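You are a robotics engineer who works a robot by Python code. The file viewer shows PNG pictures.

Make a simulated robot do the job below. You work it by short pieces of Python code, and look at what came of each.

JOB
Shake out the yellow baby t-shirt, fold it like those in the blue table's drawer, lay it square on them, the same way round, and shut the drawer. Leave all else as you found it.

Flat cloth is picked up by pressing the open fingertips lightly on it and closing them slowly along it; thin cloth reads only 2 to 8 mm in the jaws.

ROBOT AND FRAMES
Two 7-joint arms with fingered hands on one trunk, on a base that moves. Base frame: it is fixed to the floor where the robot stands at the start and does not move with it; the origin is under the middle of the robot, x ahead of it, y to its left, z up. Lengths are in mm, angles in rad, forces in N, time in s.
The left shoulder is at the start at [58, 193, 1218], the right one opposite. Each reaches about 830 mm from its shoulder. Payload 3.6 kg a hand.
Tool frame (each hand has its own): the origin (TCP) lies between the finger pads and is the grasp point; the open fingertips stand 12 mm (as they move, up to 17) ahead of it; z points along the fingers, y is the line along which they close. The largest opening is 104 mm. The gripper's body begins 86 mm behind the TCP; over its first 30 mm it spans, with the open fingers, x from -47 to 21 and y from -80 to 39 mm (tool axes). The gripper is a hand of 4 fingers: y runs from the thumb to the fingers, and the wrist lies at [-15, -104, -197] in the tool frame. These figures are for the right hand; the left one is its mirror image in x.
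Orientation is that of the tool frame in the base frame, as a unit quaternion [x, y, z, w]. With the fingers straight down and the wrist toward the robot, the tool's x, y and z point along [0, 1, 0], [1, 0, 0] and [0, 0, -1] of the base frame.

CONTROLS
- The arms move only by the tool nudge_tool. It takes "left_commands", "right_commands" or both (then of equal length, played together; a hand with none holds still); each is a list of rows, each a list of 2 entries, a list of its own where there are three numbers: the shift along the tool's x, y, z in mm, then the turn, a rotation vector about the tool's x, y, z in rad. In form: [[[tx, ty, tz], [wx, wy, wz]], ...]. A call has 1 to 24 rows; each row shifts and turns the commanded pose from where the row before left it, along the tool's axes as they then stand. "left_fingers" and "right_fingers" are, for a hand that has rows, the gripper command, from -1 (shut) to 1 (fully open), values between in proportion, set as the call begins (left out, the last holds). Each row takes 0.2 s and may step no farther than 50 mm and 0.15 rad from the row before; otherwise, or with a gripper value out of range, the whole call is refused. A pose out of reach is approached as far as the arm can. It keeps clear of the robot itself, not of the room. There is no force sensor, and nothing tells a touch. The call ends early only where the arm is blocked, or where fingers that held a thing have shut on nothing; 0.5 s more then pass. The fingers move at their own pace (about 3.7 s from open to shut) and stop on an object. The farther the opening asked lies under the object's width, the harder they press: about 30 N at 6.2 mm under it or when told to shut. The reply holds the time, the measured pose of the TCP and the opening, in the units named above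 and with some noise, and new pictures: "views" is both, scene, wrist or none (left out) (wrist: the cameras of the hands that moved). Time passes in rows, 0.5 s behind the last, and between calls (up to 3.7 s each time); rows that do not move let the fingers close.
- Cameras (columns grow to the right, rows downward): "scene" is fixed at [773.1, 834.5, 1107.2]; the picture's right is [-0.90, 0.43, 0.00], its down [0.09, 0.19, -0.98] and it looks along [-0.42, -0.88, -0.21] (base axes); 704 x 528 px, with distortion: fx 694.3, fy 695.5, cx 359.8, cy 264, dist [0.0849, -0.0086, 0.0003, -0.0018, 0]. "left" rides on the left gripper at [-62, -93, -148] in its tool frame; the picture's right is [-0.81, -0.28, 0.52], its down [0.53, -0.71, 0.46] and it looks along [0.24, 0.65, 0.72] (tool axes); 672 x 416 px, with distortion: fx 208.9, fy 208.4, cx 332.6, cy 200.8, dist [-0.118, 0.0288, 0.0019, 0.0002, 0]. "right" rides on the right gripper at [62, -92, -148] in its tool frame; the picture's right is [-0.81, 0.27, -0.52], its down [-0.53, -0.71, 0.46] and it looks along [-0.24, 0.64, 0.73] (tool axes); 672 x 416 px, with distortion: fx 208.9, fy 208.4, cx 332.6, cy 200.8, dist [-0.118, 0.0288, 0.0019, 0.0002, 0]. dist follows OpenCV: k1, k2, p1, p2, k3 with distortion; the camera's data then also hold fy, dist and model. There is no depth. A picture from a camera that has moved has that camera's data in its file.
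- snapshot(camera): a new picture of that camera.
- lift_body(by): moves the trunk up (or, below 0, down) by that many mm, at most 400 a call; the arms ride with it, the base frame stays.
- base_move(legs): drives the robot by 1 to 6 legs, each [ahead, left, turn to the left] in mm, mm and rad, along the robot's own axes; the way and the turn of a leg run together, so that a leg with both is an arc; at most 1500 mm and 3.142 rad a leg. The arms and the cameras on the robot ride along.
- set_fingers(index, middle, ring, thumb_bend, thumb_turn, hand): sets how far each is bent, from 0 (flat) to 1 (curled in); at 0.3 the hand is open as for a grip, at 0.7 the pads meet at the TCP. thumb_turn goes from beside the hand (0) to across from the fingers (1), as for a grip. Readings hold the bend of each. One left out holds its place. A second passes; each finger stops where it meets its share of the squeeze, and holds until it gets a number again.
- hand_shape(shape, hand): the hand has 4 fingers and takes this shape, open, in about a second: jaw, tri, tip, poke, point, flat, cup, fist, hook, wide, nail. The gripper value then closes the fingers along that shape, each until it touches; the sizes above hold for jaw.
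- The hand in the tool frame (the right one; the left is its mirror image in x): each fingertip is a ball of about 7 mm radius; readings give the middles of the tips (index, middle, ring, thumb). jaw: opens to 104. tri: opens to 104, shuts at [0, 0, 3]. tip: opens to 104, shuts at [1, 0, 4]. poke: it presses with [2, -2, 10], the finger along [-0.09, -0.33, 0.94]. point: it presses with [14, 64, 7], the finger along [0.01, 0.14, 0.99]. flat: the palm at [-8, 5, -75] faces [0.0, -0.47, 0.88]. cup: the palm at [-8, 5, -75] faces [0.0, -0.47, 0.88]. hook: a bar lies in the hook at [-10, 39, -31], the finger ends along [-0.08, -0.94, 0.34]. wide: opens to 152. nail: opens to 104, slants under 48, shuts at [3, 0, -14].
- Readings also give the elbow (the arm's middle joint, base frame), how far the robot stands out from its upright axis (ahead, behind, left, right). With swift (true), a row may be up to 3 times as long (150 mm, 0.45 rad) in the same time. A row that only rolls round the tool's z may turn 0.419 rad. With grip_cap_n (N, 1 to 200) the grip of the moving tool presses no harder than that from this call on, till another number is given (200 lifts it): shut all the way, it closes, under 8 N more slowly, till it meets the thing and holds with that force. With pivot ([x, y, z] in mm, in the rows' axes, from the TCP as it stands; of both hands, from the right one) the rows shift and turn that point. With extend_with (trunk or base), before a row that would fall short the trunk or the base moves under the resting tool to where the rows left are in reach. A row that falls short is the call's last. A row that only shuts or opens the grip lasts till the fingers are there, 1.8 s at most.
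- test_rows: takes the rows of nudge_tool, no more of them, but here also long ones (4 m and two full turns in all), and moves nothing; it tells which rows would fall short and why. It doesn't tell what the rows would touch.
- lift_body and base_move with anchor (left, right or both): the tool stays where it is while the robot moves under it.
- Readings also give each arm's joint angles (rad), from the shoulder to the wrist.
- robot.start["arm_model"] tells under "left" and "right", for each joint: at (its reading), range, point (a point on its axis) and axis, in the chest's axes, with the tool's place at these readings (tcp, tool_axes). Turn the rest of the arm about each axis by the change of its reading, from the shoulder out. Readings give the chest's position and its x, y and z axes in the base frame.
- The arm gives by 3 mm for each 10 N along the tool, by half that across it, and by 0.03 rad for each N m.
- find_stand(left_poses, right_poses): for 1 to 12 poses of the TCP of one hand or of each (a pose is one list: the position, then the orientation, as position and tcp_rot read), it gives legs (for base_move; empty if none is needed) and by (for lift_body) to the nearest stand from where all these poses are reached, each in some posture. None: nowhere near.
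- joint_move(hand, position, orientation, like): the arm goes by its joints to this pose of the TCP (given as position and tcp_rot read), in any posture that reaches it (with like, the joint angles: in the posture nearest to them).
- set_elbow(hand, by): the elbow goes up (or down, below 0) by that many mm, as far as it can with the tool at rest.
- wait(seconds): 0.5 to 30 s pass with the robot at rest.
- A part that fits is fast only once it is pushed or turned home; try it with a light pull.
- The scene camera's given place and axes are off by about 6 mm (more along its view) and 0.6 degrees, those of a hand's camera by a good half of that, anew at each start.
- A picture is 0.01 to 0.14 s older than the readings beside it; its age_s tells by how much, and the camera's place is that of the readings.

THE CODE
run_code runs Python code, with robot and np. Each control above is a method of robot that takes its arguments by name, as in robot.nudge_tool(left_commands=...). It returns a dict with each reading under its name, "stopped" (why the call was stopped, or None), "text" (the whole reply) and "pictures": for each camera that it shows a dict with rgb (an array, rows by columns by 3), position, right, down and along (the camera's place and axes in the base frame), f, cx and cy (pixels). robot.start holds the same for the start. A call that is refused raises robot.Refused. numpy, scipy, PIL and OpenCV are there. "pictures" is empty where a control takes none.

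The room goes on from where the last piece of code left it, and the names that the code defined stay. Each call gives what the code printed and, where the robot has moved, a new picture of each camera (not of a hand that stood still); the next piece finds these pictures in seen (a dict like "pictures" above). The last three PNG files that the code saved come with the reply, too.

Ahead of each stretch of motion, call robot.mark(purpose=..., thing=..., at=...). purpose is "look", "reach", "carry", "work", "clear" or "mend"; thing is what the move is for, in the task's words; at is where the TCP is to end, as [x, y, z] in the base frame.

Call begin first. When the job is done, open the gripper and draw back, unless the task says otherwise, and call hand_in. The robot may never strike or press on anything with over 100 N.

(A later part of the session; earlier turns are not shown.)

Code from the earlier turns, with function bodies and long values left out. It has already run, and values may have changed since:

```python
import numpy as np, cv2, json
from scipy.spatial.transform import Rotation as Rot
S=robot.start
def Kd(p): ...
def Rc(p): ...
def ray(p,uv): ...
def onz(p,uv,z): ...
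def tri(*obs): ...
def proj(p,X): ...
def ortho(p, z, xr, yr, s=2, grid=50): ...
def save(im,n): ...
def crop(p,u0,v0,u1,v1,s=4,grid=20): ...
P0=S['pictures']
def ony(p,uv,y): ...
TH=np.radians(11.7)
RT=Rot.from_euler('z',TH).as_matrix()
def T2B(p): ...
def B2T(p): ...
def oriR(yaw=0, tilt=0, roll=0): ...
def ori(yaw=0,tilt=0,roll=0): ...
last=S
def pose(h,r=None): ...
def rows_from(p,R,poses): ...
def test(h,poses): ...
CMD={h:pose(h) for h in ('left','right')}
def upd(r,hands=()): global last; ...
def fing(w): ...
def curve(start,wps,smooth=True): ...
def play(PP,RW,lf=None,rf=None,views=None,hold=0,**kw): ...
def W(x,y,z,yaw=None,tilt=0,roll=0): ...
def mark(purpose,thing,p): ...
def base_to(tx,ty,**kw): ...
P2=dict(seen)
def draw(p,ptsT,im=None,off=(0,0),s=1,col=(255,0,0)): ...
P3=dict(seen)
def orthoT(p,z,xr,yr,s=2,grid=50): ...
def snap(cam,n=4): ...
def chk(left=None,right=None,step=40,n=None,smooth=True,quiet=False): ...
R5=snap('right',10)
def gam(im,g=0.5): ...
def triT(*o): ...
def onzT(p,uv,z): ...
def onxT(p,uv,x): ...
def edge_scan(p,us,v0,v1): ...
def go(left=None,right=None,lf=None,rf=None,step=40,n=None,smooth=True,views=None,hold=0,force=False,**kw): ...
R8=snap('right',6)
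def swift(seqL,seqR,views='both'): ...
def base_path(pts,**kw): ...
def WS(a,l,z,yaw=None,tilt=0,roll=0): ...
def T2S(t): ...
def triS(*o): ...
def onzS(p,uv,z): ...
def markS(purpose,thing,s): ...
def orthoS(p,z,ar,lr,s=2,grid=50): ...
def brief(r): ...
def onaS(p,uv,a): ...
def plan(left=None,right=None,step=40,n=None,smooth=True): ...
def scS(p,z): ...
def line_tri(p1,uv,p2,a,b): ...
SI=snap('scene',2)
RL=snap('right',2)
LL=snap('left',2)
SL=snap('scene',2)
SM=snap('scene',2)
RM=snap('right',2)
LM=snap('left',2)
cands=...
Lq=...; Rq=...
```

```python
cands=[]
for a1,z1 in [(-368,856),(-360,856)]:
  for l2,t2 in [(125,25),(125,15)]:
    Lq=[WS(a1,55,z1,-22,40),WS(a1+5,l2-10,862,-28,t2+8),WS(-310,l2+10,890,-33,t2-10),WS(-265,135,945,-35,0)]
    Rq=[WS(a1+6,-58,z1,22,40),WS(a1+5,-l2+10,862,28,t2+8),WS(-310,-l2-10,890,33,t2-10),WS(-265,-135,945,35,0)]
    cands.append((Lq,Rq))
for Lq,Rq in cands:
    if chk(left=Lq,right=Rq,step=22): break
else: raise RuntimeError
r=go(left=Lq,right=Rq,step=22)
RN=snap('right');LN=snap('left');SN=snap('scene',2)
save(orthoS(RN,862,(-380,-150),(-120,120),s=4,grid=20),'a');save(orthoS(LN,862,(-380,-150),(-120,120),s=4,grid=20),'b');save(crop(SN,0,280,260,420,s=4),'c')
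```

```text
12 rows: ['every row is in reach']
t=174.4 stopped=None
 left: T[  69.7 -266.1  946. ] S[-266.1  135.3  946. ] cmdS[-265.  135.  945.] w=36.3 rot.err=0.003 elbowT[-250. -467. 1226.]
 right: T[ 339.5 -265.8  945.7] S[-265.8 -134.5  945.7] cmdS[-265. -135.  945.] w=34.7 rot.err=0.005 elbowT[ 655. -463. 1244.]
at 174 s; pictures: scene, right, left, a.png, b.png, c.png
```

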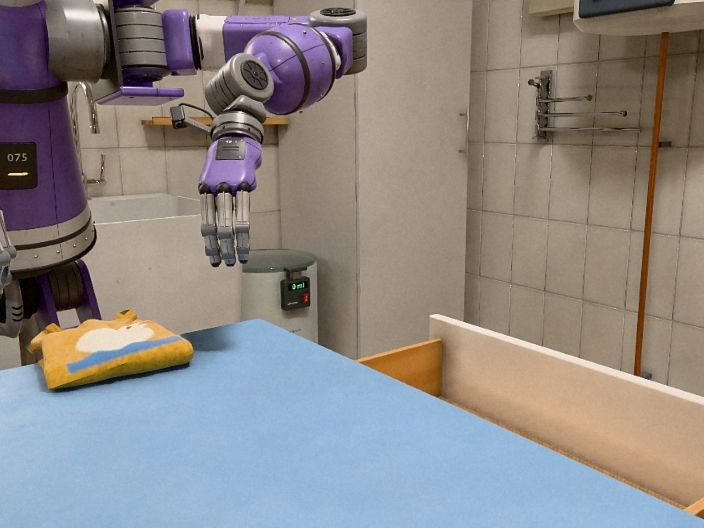

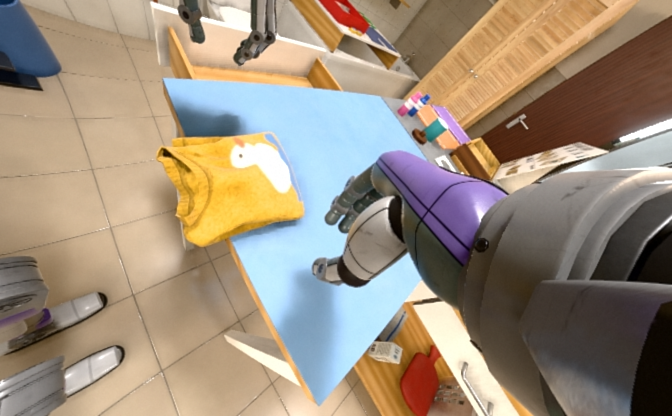

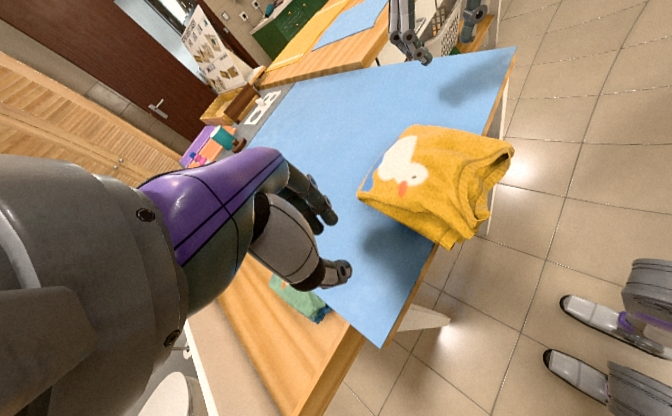

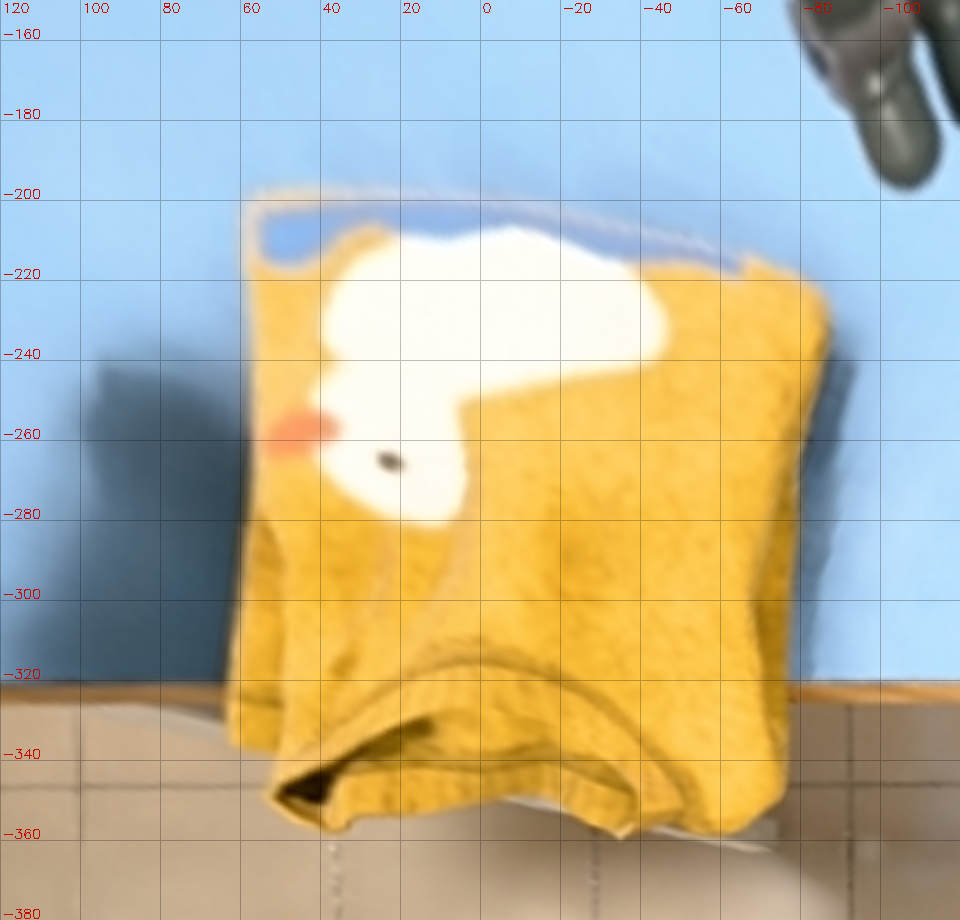

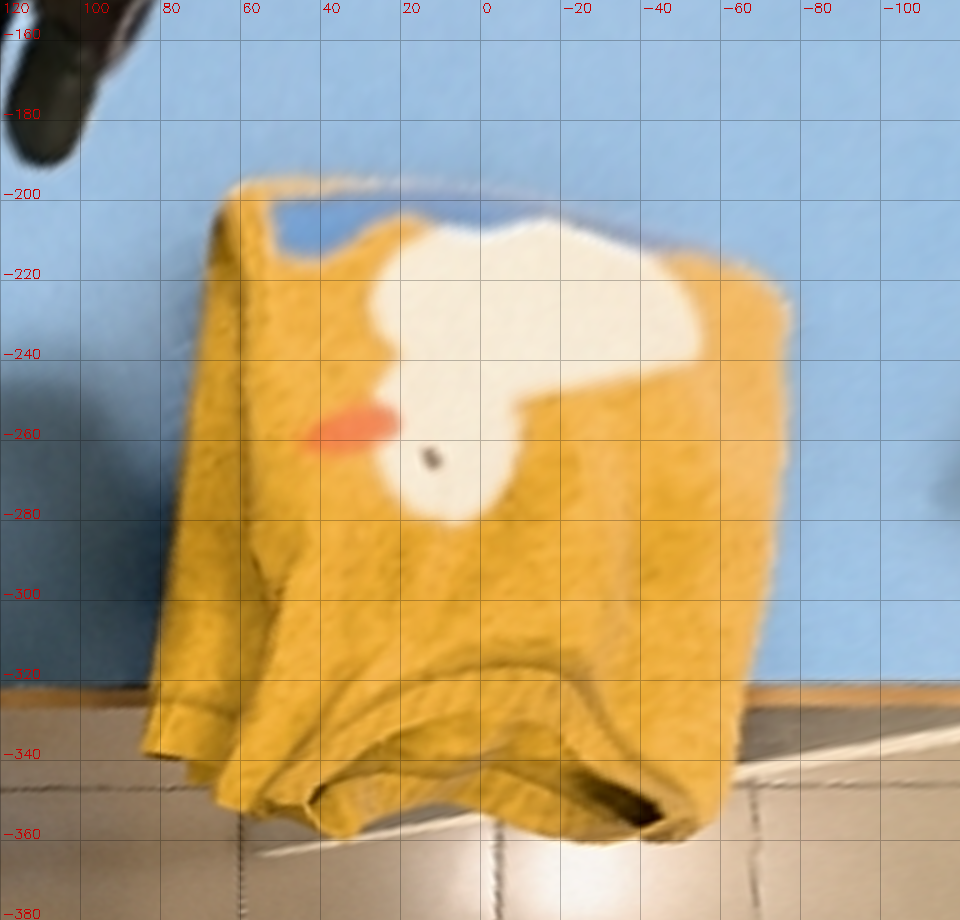

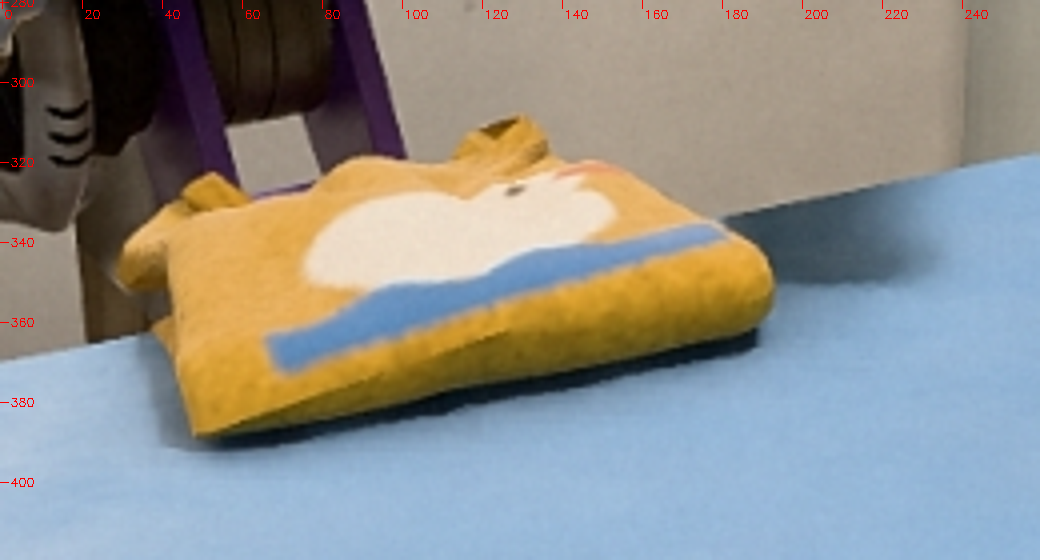

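```python
def onyT(p,uv,y):
    o,v=ray(p,uv); o=B2T(o); v=v@RT; return (o+v*(y-o[1])/v[1]).round(1)
save(crop(P2['scene'],400,190,660,440,s=4),'a')
print('tcp px',proj(P2['scene'],T2B((-70,-7,762))))
print('top underside',[onxT(P2['right'],uv,1.5) for uv in [(310,170),(330,183)]],[onxT(P3['right'],uv,1.5) for uv in [(200,38),(300,105)]])
print('panel top',triT((SN,(430,316)),(R5,(383,383))) if False else '', onxT(SN,(430,317),-274),onxT(SN,(700,403),-274),'side wall top',onyT(SN,(440,340),-222),onyT(SN,(362,359),-222))
print('R8 side wall',onzT(R8,(340,330),775))
save(gam(crop(R8,130,60,460,416,s=3),0.7),'b'); save(gam(crop(P2['right'],60,20,400,260,s=3),0.8),'c')
```

```text
tcp px [[451.565 430.407]]
top underside [array([  1.5,  37.9, 801.8]), array([  1.5,  10.1, 802.3])] [array([  1.5, 179.3, 796.1]), array([  1.5,  83.3, 798.2])]
panel top  [-274.  -263.2  795.3] [-274.   159.1  800.9] side wall top [-257. -222.  772.] [-108.5 -222.   774.3]
R8 side wall [-141.5 -204.6  775. ]
at 174 s; pictures: a.png, b.png, c.png
```

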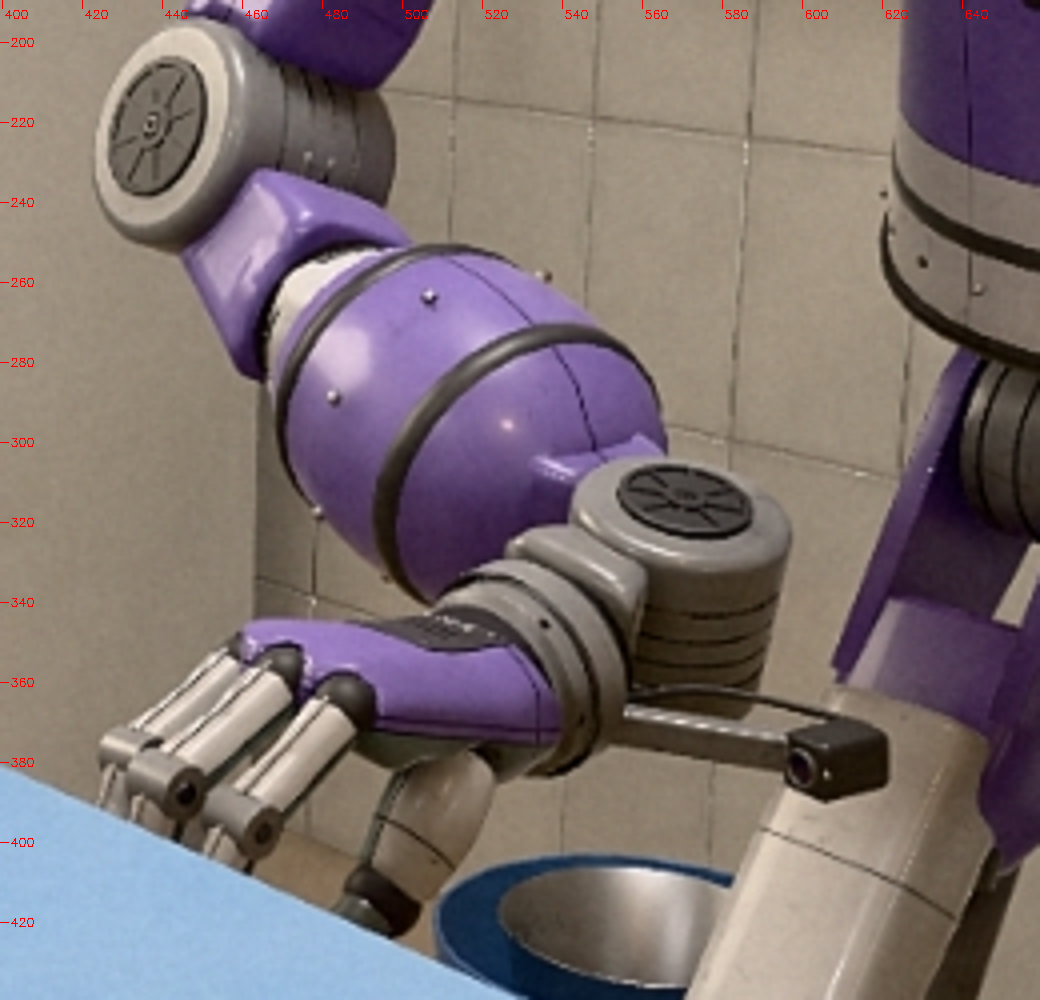

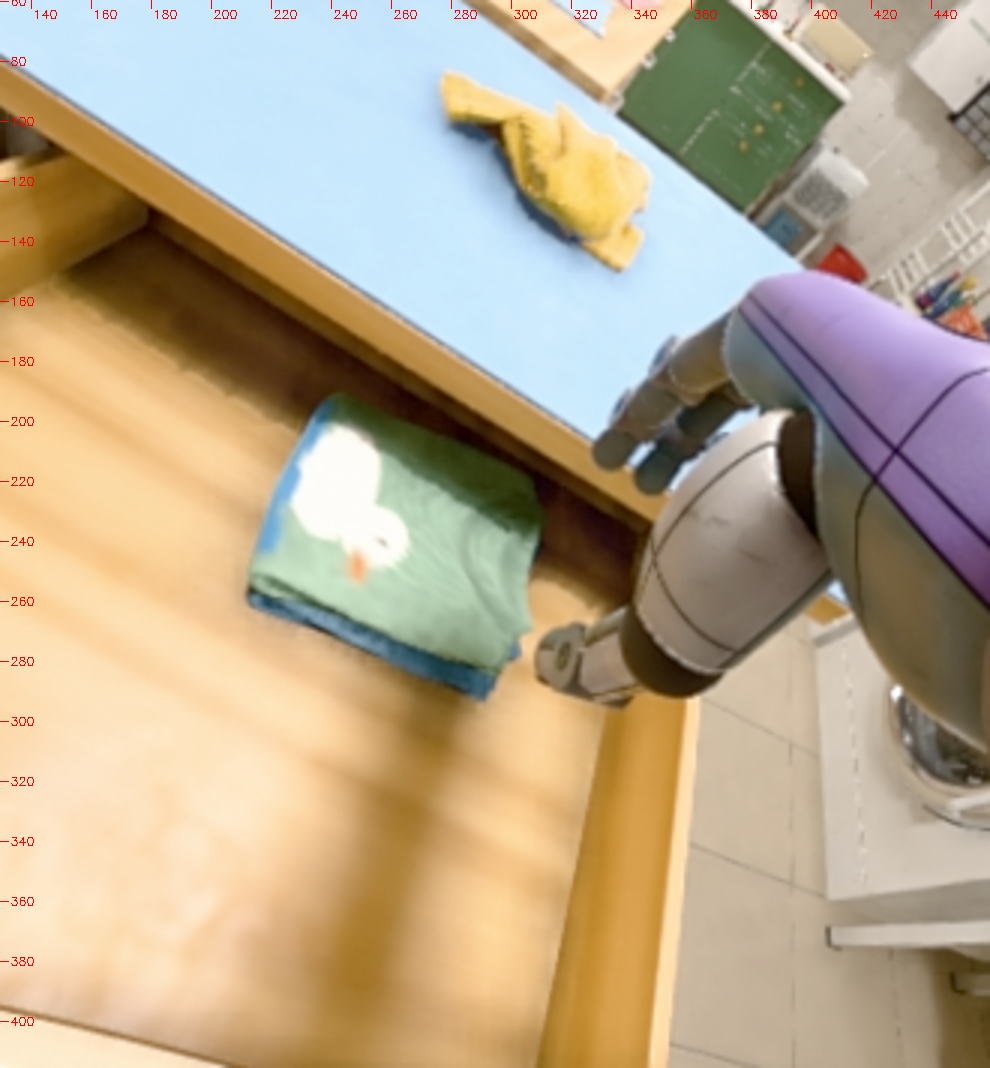

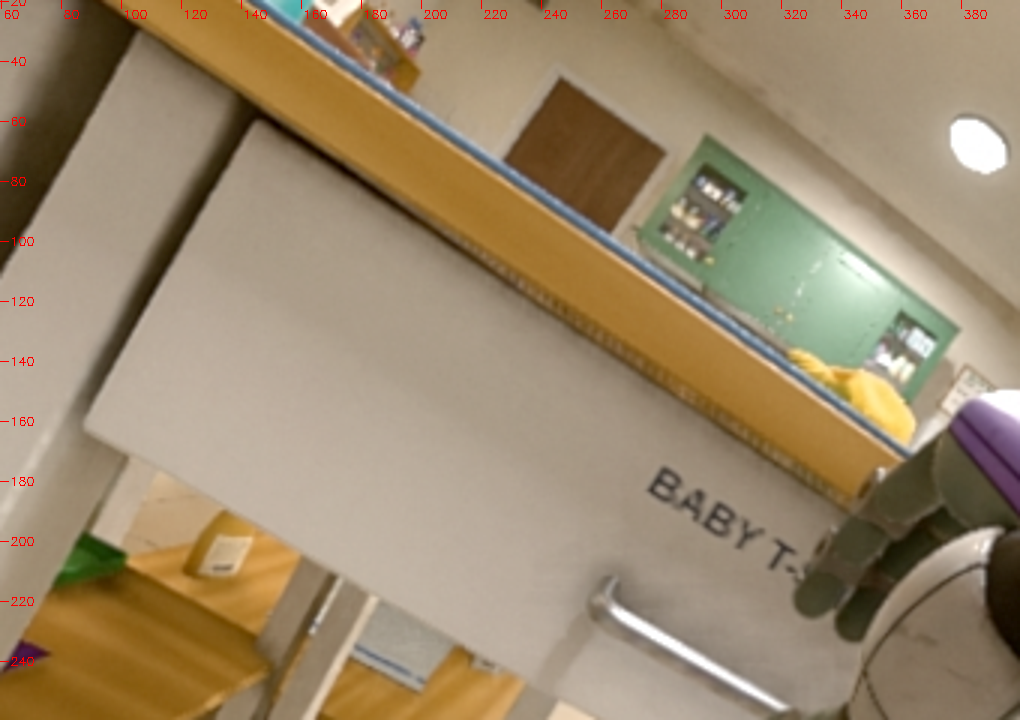

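```python
def toolplane(p,pose_,x0,s=3,yr=(-190,90),zr=(-270,30),dz=0):
    P,R=pose_; ys=np.arange(yr[0],yr[1],1/s); zs=np.arange(zr[0],zr[1],1/s); Y,Z=np.meshgrid(ys,zs)
    X=P+np.array([0,0,dz])+np.stack([np.full(Y.size,x0),Y.ravel(),Z.ravel()],1)@R.T
    uv=proj(p,X).astype(np.float32); im=np.ascontiguousarray(cv2.remap(p['rgb'],uv[:,0].reshape(Y.shape),uv[:,1].reshape(Y.shape),cv2.INTER_CUBIC))
    for y in range(-180,90,20): c=int((y-yr[0])*s); cv2.line(im,(c,0),(c,im.shape[0]),(90,90,90),1); cv2.putText(im,str(y),(c+2,12),0,0.4,(255,0,0),1)
    for z in range(-260,30,20): c=int((z-zr[0])*s); cv2.line(im,(0,c),(im.shape[1],c),(90,90,90),1); cv2.putText(im,str(z),(2,c-2),0,0.4,(255,0,0),1)
    return im
save(toolplane(SI,WS(-92,41.5,881.7,98,-20),-11,dz=-5),'a')
save(toolplane(P0['scene'],pose('right',S),-11,dz=-5),'b')
```

```text
at 174 s; pictures: a.png, b.png
```

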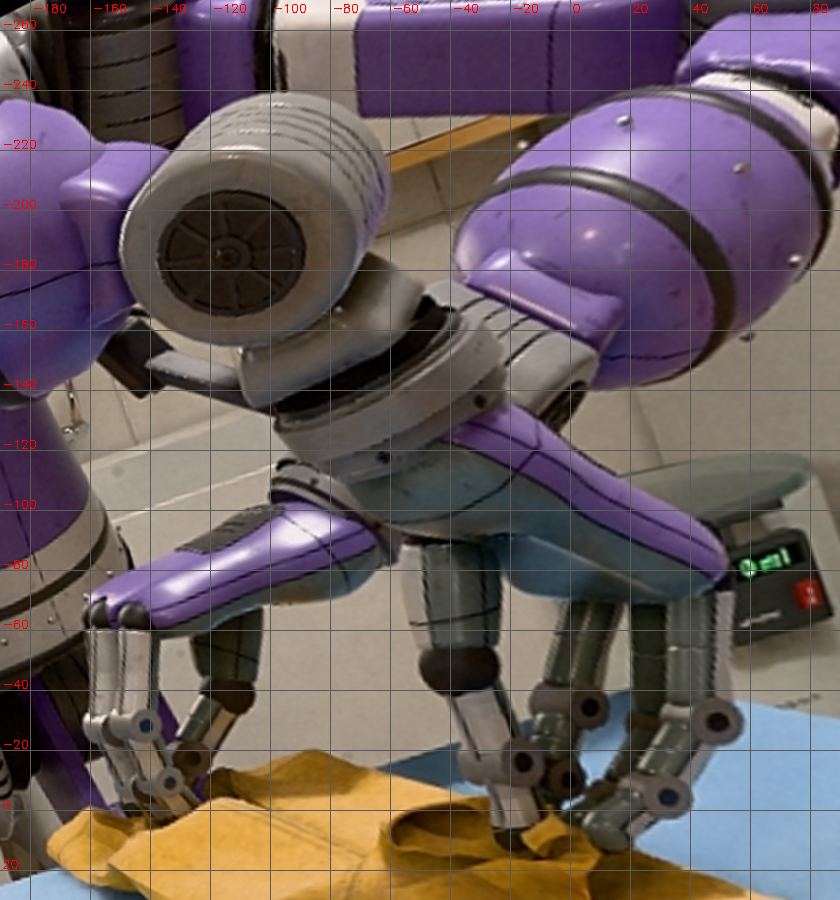

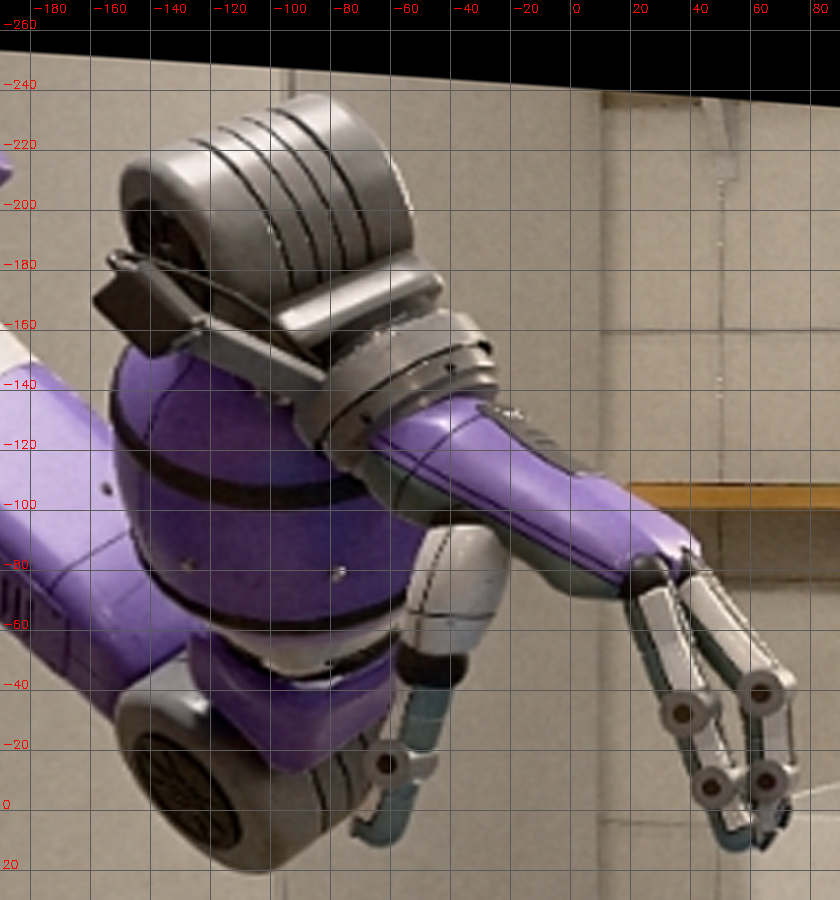

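```python
print('heights before',triS((RN,(241,155)),(LN,(416,177))),triS((RN,(283,190)),(LN,(414,137))))
markS('work',"yellow t-shirt (pat flat)",(-275,-60,803))
r=robot.hand_shape(shape='flat',hand='right'); upd(r)
print(r['right_fingertips'],r['right_bend'])
n=np.array([0,-0.47,0.88]); print([(np.array(f)-[-8,5,-75])@n for f in r['right_fingertips']])
LO=snap('left',2); save(crop(LO,330,0,600,160,s=4),'a')
```

```text
heights before (array([-270.3,   16.2,  871.1]), [1.5, 1.5]) (array([-239.5,  -46.4,  869.7]), [1.8, 1.8])
[[11.0, 92.3, -20.7], [-11.6, 102.5, -16.3], [-33.4, 95.4, -20.7], [43.9, 55.7, -46.3]] [0.03, 0.02, 0.03, 0.33, 0.13]
[np.float64(6.752999999999999), np.float64(5.831000000000007), np.float64(5.2959999999999985), np.float64(1.427000000000002)]
at 175 s; pictures: scene, right, a.png
```

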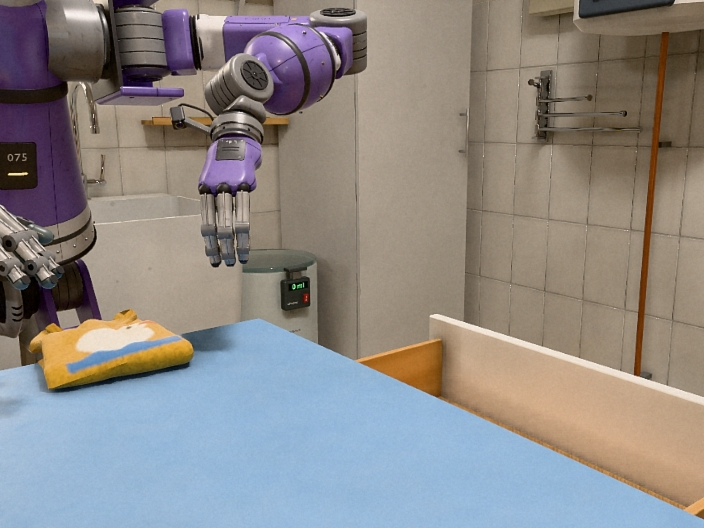

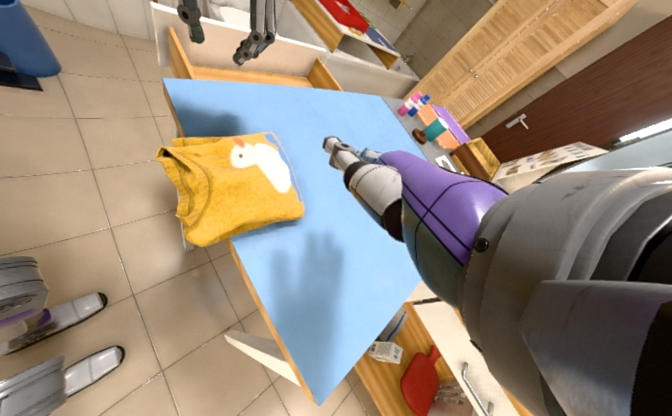

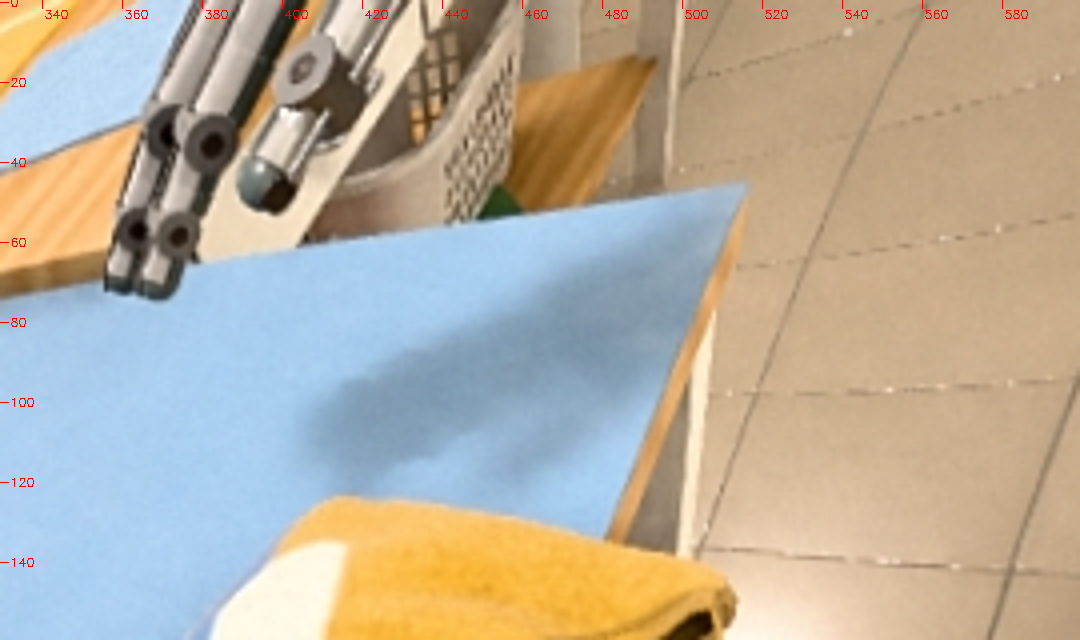

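```python
r=go(right=[WS(-260,-55,865,70,24),WS(-258,-38,828,80,27)],step=32)
r=go(right=[WS(-258,-38,799,80,27)],step=10,hold=1,views='both')
save(crop(r['pictures']['scene'],0,250,260,420,s=4),'c')
```

```text
t=177.7 stopped=None
 left: T[  69.6 -266.4  945.8] S[-266.4  135.4  945.8] cmdS[-265.  135.  945.] w=36.3 rot.err=0.004 elbowT[-250. -467. 1226.]
 right: T[ 242.6 -259.5  828.7] S[-259.5  -37.6  828.7] cmdS[-258.  -38.  828.] w=95.9 rot.err=0.003 elbowT[ 589. -396. 1163.]
t=178.8 stopped=None
 left: T[  69.6 -266.2  945.7] S[-266.2  135.4  945.7] cmdS[-265.  135.  945.] w=36.3 rot.err=0.004 elbowT[-250. -467. 1226.]
 right: T[ 242.3 -259.   800.3] S[-259.   -37.3  800.3] cmdS[-258.  -38.  799.] w=95.9 rot.err=0.005 elbowT[ 580. -396. 1141.]
at 179 s; pictures: scene, right, c.png
```

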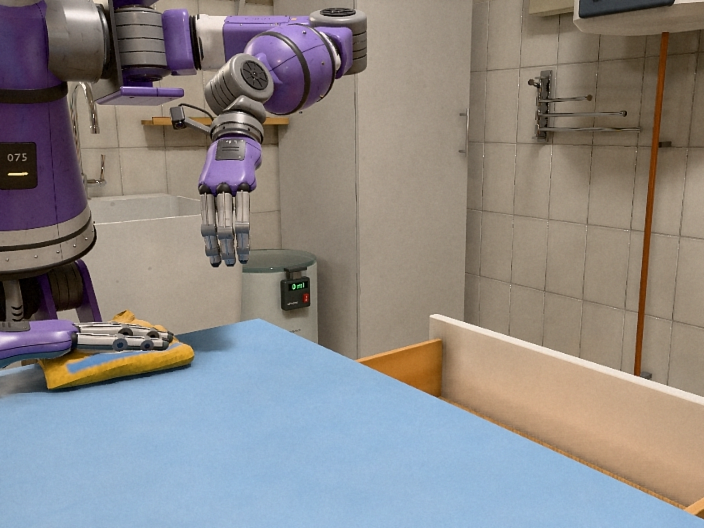

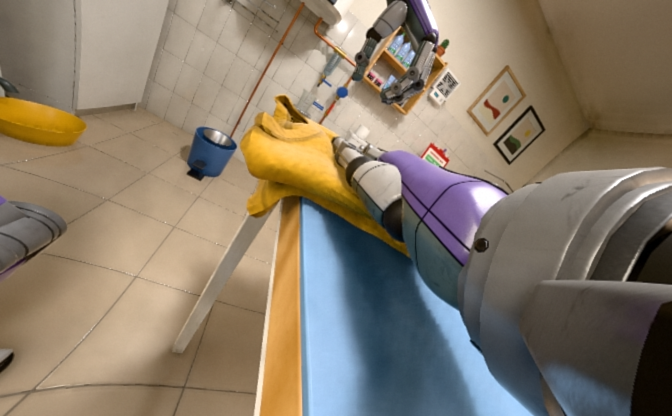

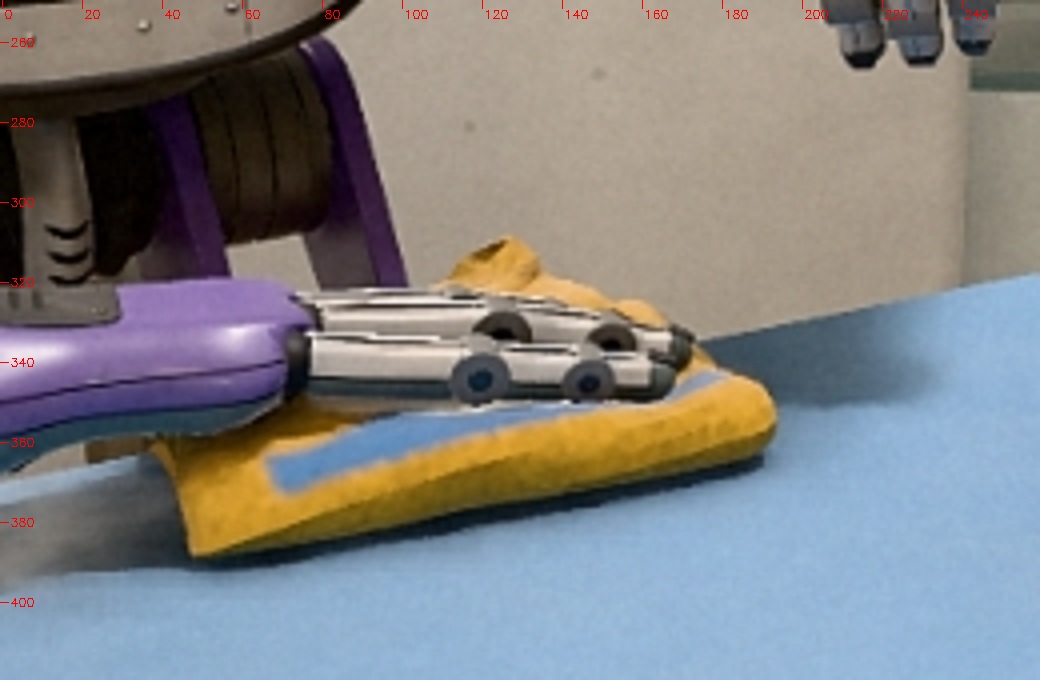

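```python
RP=dict(r['pictures']['right'])
r=go(right=[WS(-258,-38,793,80,27)],n=2,hold=1)
markS('clear',"yellow t-shirt",(-265,-110,930))
r=go(right=[WS(-258,-40,840,80,26),WS(-265,-120,935,50,5)],step=32)
RN=snap('right');LN=snap('left');SN=snap('scene',2)
save(orthoS(LN,860,(-380,-150),(-120,120),s=4,grid=20),'b');save(crop(SN,0,280,260,420,s=4),'c');save(crop(RP,220,80,420,260,s=5),'a')
```

```text
t=179.8 stopped=None
 left: T[  69.5 -266.3  945.6] S[-266.3  135.5  945.6] cmdS[-265.  135.  945.] w=36.3 rot.err=0.004 elbowT[-250. -467. 1226.]
 right: T[ 242.3 -259.2  794.4] S[-259.2  -37.3  794.4] cmdS[-258.  -38.  793.] w=95.9 rot.err=0.007 elbowT[ 578. -395. 1136.]
t=182.1 stopped=None
 left: T[  69.6 -266.6  943.5] S[-266.6  135.4  943.5] cmdS[-265.  135.  945.] w=36.3 rot.err=0.005 elbowT[-251. -467. 1223.]
 right: T[ 324.7 -266.3  934.1] S[-266.3 -119.7  934.1] cmdS[-265. -120.  935.] w=95.9 rot.err=0.006 elbowT[ 645. -452. 1269.]
at 182 s; pictures: scene, right, b.png, c.png, a.png
```

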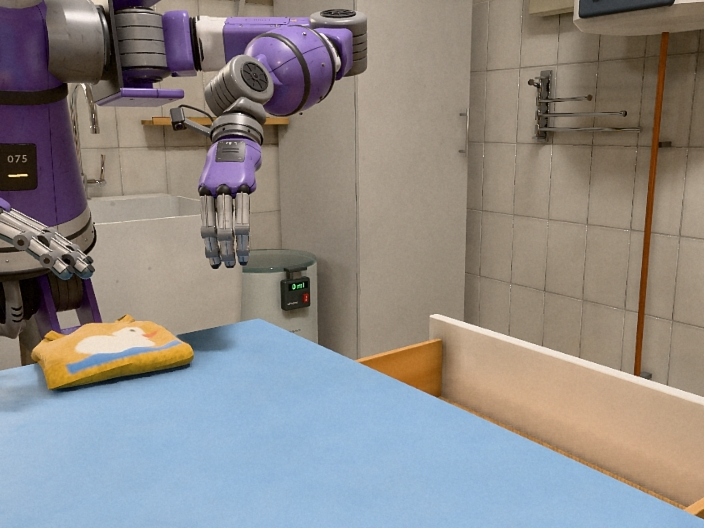

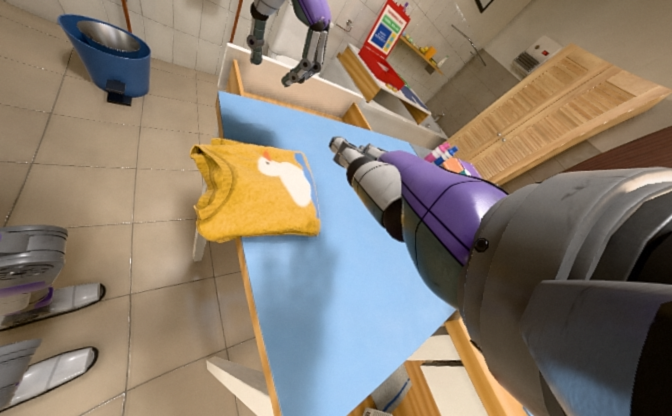

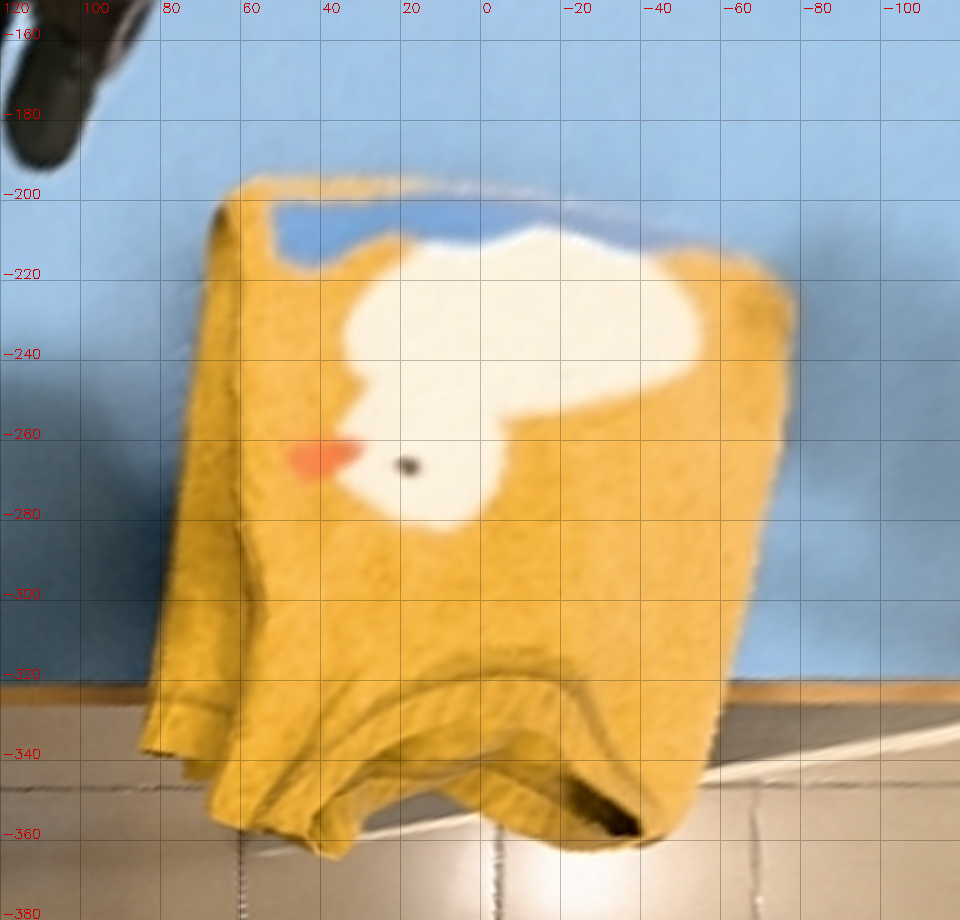

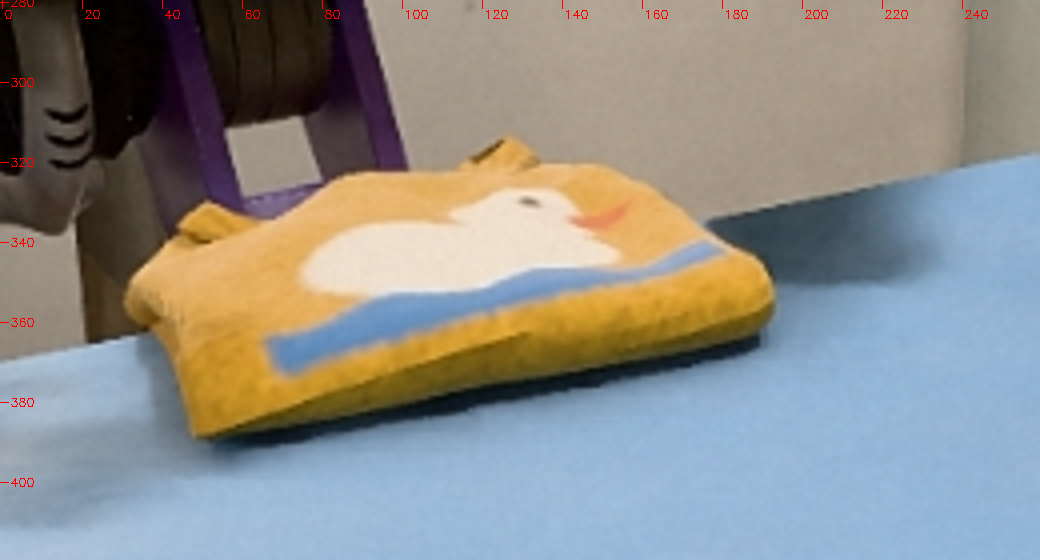

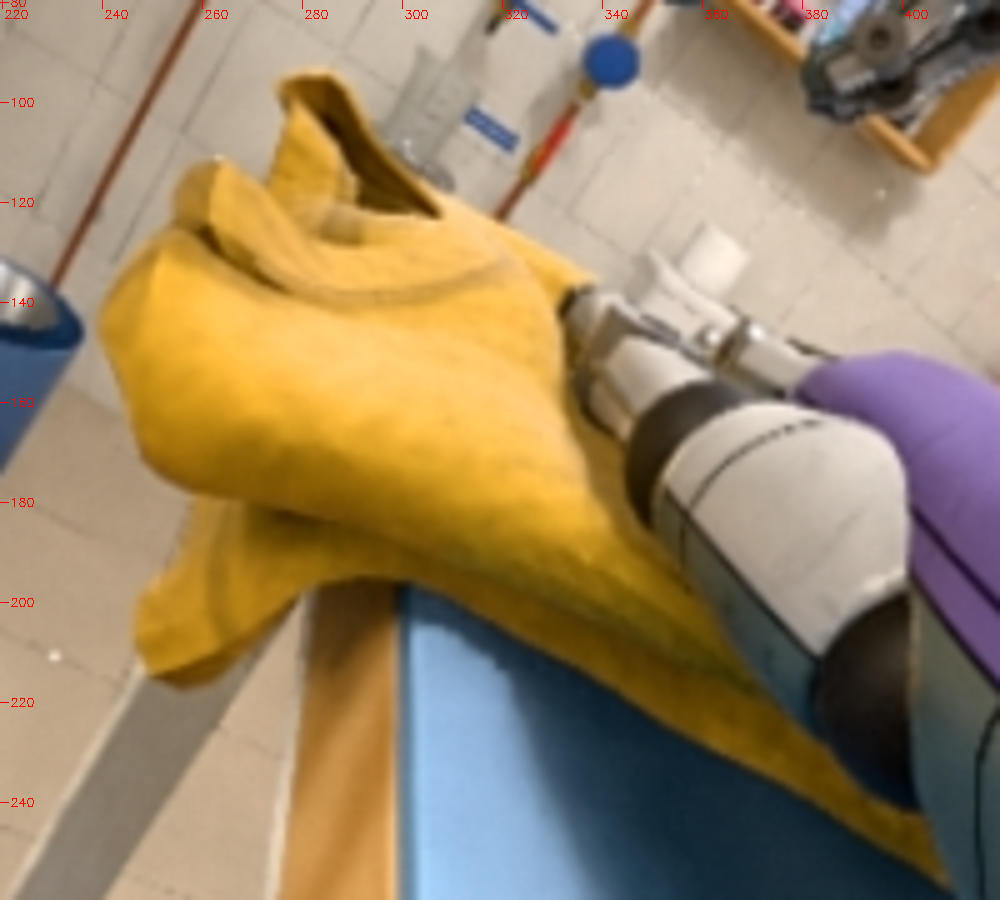

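```python
def emul(stand,wps):
    x,y,hd=last['robot x, y, heading']; g=T2B((stand[0],stand[1],0)); h2=TH+np.radians(stand[2])
    Rz=Rot.from_euler('z',hd-h2).as_matrix()
    return [(np.array([x,y,0])+Rz@(p_-g),Rz@R_) for p_,R_ in wps]
Lq=[W(150,-150,945,-60,0,5),W(212,-213,890,-96,0,10),W(212,-216,852,-96,0,10),W(212,-216,852,-96,0,10),W(212,-216,930,-96,0,12),W(60,-100,930,-90,0,20),W(-95,22,900,-84,0,30),W(-95,22,800,-84,0,35),W(-28,22,790,-84,0,35),W(-26,22,738,-84,0,35),W(-90,40,800,-84,0,30)]
Rq=[W(150,-400,935,60,20,-5),W(195,-370,830,84,50,-10),W(195,-325,818,84,50,-10),W(195,-305,858,84,50,-10),W(195,-320,930,84,25,-12),W(60,-205,930,90,15,-20),W(-85,-85,900,96,8,-30),W(-85,-85,800,96,5,-35),W(-16,-85,790,96,5,-35),W(-13,-100,738,96,5,-35),W(-80,-130,800,96,5,-30)]
for st in [(-405,-190,0),(-400,-240,0),(-400,-140,0)]:
    t=robot.test_rows(left_commands=rows_from(*CMD['left'],emul(st,Lq)),right_commands=rows_from(*CMD['right'],emul(st,Rq))); print(st,[l[:330] for l in t['text'].split('\n') if 'fingertips' not in l])
```

```text
(-405, -190, 0) ['right hand would fall short: row 2, 3, 4 (row 2: the arm is stretched; short by 32.0 mm and 0.192 rad; another posture of the arm reaches the last pose; with extend_with the robot looks for a place from which the rows are in reach)']
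(-400, -240, 0) ['right hand would fall short: row 2, 3, 4 (row 2: the arm is stretched; short by 21.0 mm and 0.122 rad; another posture of the arm reaches the last pose; with extend_with the robot looks for a place from which the rows are in reach)']
(-400, -140, 0) ['left hand would fall short: row 7, 8 (row 7: joint 4 at its end (1 is at the shoulder); short by 49.0 mm and 0.052 rad; another posture of the arm reaches the last pose; with extend_with the robot looks for a place from which the rows are in reach)', 'right hand would fall short: row 2, 3, 4, 5 (row 2: the arm is stretched; short by 40.0 mm and 0.227 rad; another posture of the arm reaches the last pose; with extend_with the robot looks for a place from which the rows are in reach)']
at 182 s; pictures: scene
```

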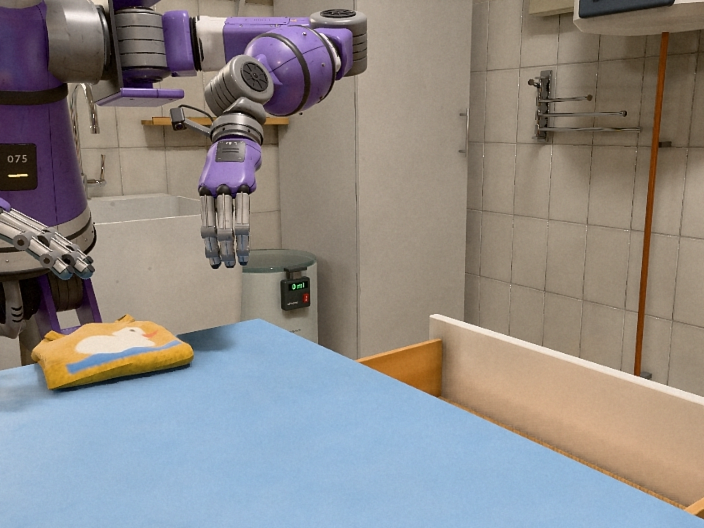

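```python
for st in [(-400,-200,0),(-395,-230,0)]:
  for yw in (72,65,58):
    Rq=[W(150,-400,935,55,20,-5),W(180,-365,825,yw,50,-8),W(195,-318,815,yw,50,-8),W(197,-305,858,yw,50,-8),W(195,-320,930,yw+5,25,-12),W(60,-205,930,80,15,-20),W(-85,-85,900,85,8,-30),W(-85,-85,800,85,8,-35),W(-16,-85,790,85,8,-35),W(-13,-100,738,85,8,-35),W(-80,-130,800,85,8,-30)]
    t=robot.test_rows(left_commands=rows_from(*CMD['left'],emul(st,Lq)),right_commands=rows_from(*CMD['right'],emul(st,Rq))); print(st,yw,[l[:160] for l in t['text'].split('\n') if 'fingertips' not in l])
```

```text
(-400, -200, 0) 72 ['right hand would fall short: row 2, 3 (row 2: the arm is stretched; short by 5.0 mm and 0.017 rad; another posture of the arm reaches the last pose; with extend']
(-400, -200, 0) 65 ['every row is in reach']
(-400, -200, 0) 58 ['every row is in reach']
(-395, -230, 0) 72 ['every row is in reach']
(-395, -230, 0) 65 ['every row is in reach']
(-395, -230, 0) 58 ['every row is in reach']
at 182 s; pictures: scene
```

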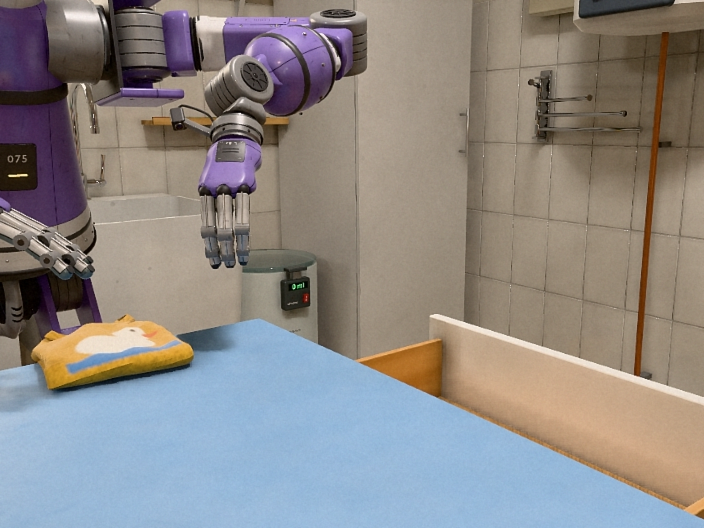

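```python
mark('reach',"folded yellow t-shirt",(35,-345,935))
r=robot.hand_shape(shape='jaw',hand='right'); upd(r)
r=base_path([(-200,-700,58),(-470,-470,15),(-395,-225,0)])
brief(r)
```

```text
[[-118.98  390.43   -0.56]
 [ -82.15  353.73   -0.75]
 [ 106.64  233.78   -0.26]]
None [-394.576 -227.716    0.   ] 0.274817918234206
t=192.9 stopped=None
 left: T[ 36.9 -88.8 945.3] S[-88.8 168.1 945.3] cmdS[-88.8 168.1 945.3] w=36.3 rot.err=0.000 elbowT[-165.  230. 1224.]
 right: T[  38.  -343.8  935.5] S[-343.8  167.   935.5] cmdS[-343.8  167.   935.5] w=99.1 rot.err=0.000 elbowT[-147. -665. 1271.]
at 193 s; pictures: scene, right, left
```

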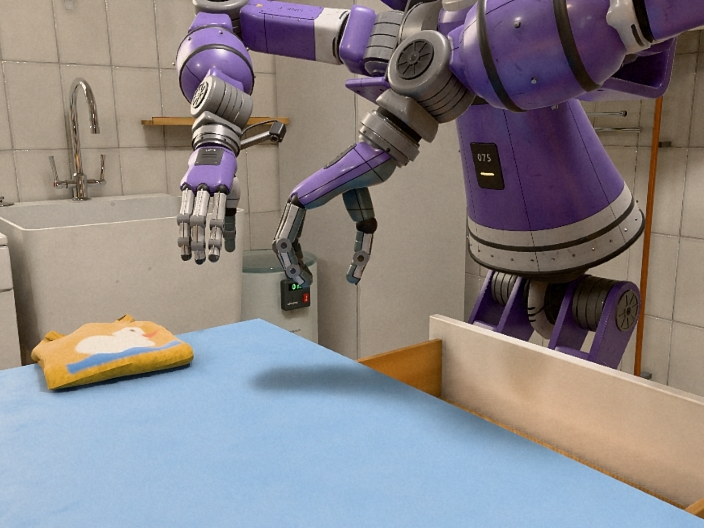

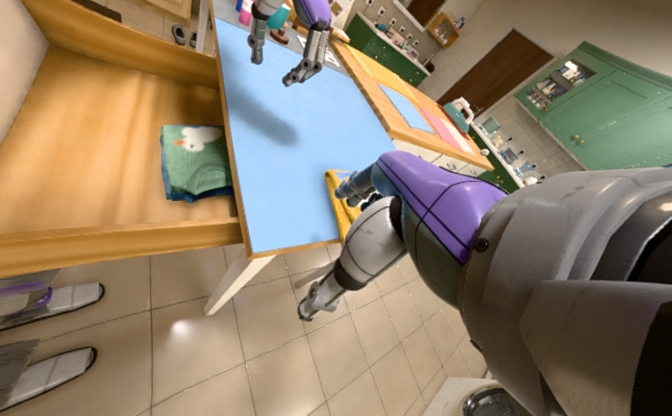

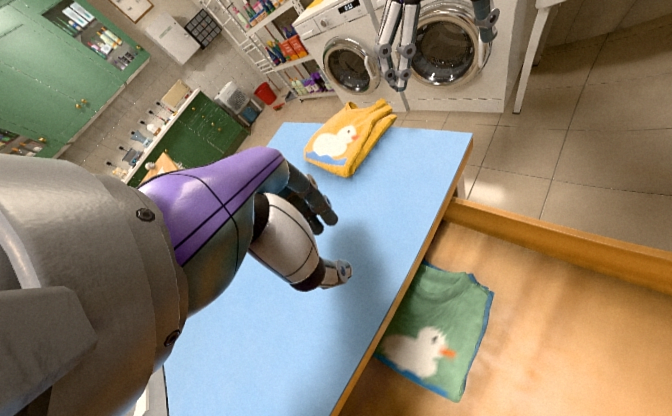

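```python
RQ=snap('right');LQ=snap('left')
print('corner',triT((RQ,(251,254)),(LQ,(472,133))),onzT(RQ,(251,254),836),onzT(LQ,(472,133),836),onzT(RQ,(335,239),836),onzT(RQ,(222,70),836))
print('eye',triT((RQ,(189,143)),(LQ,(435,342))))
save(gam(orthoT(LQ,717,(-140,100),(-200,80),s=3.2,grid=20),0.7),'a')
mark('reach',"folded yellow t-shirt",(185,-372,835))
r=go(left=[W(150,-150,935,-68,0,6),W(210,-208,900,-95,0,8)],right=[W(120,-400,890,62,30,-5),W(178,-385,828,70,52,-5)],lf=46,rf=66,step=30)
RR=snap('right');LR=snap('left')
save(crop(RR,220,110,420,330,s=5),'b');save(orthoT(LR,858,(110,310),(-390,-150),s=4,grid=20),'c')
print(r['right_fingertips'],r['right_grip_width'])
```

```text
corner (array([   0.6, -314.7,  837.3]), [1.7, 1.7]) [  -0.8 -314.4  836. ] [   2.8 -316.3  836. ] [ 125.8 -313.2  836. ] [  1.3  60.  836. ]
eye (array([-47.4, -37.4, 720. ]), [0.4, 0.4])
t=195.4 stopped=None
 left: T[ 209.1 -208.8  900.2] S[-208.8   -4.1  900.2] cmdS[-208.   -5.  900.] w=46.4 rot.err=0.006 elbowT[ -36.   42. 1160.]
 right: T[ 177.7 -384.5  828.1] S[-384.5   27.3  828.1] cmdS[-385.   27.  828.] w=65.5 rot.err=0.003 elbowT[ -98. -559. 1063.]
[[6.6, 39.0, 4.2], [-11.2, 40.0, 4.2], [-27.7, 40.6, 0.0], [0.3, -40.8, 2.9]] 65.5
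at 195 s; pictures: scene, right, left, a.png, b.png, c.png
```

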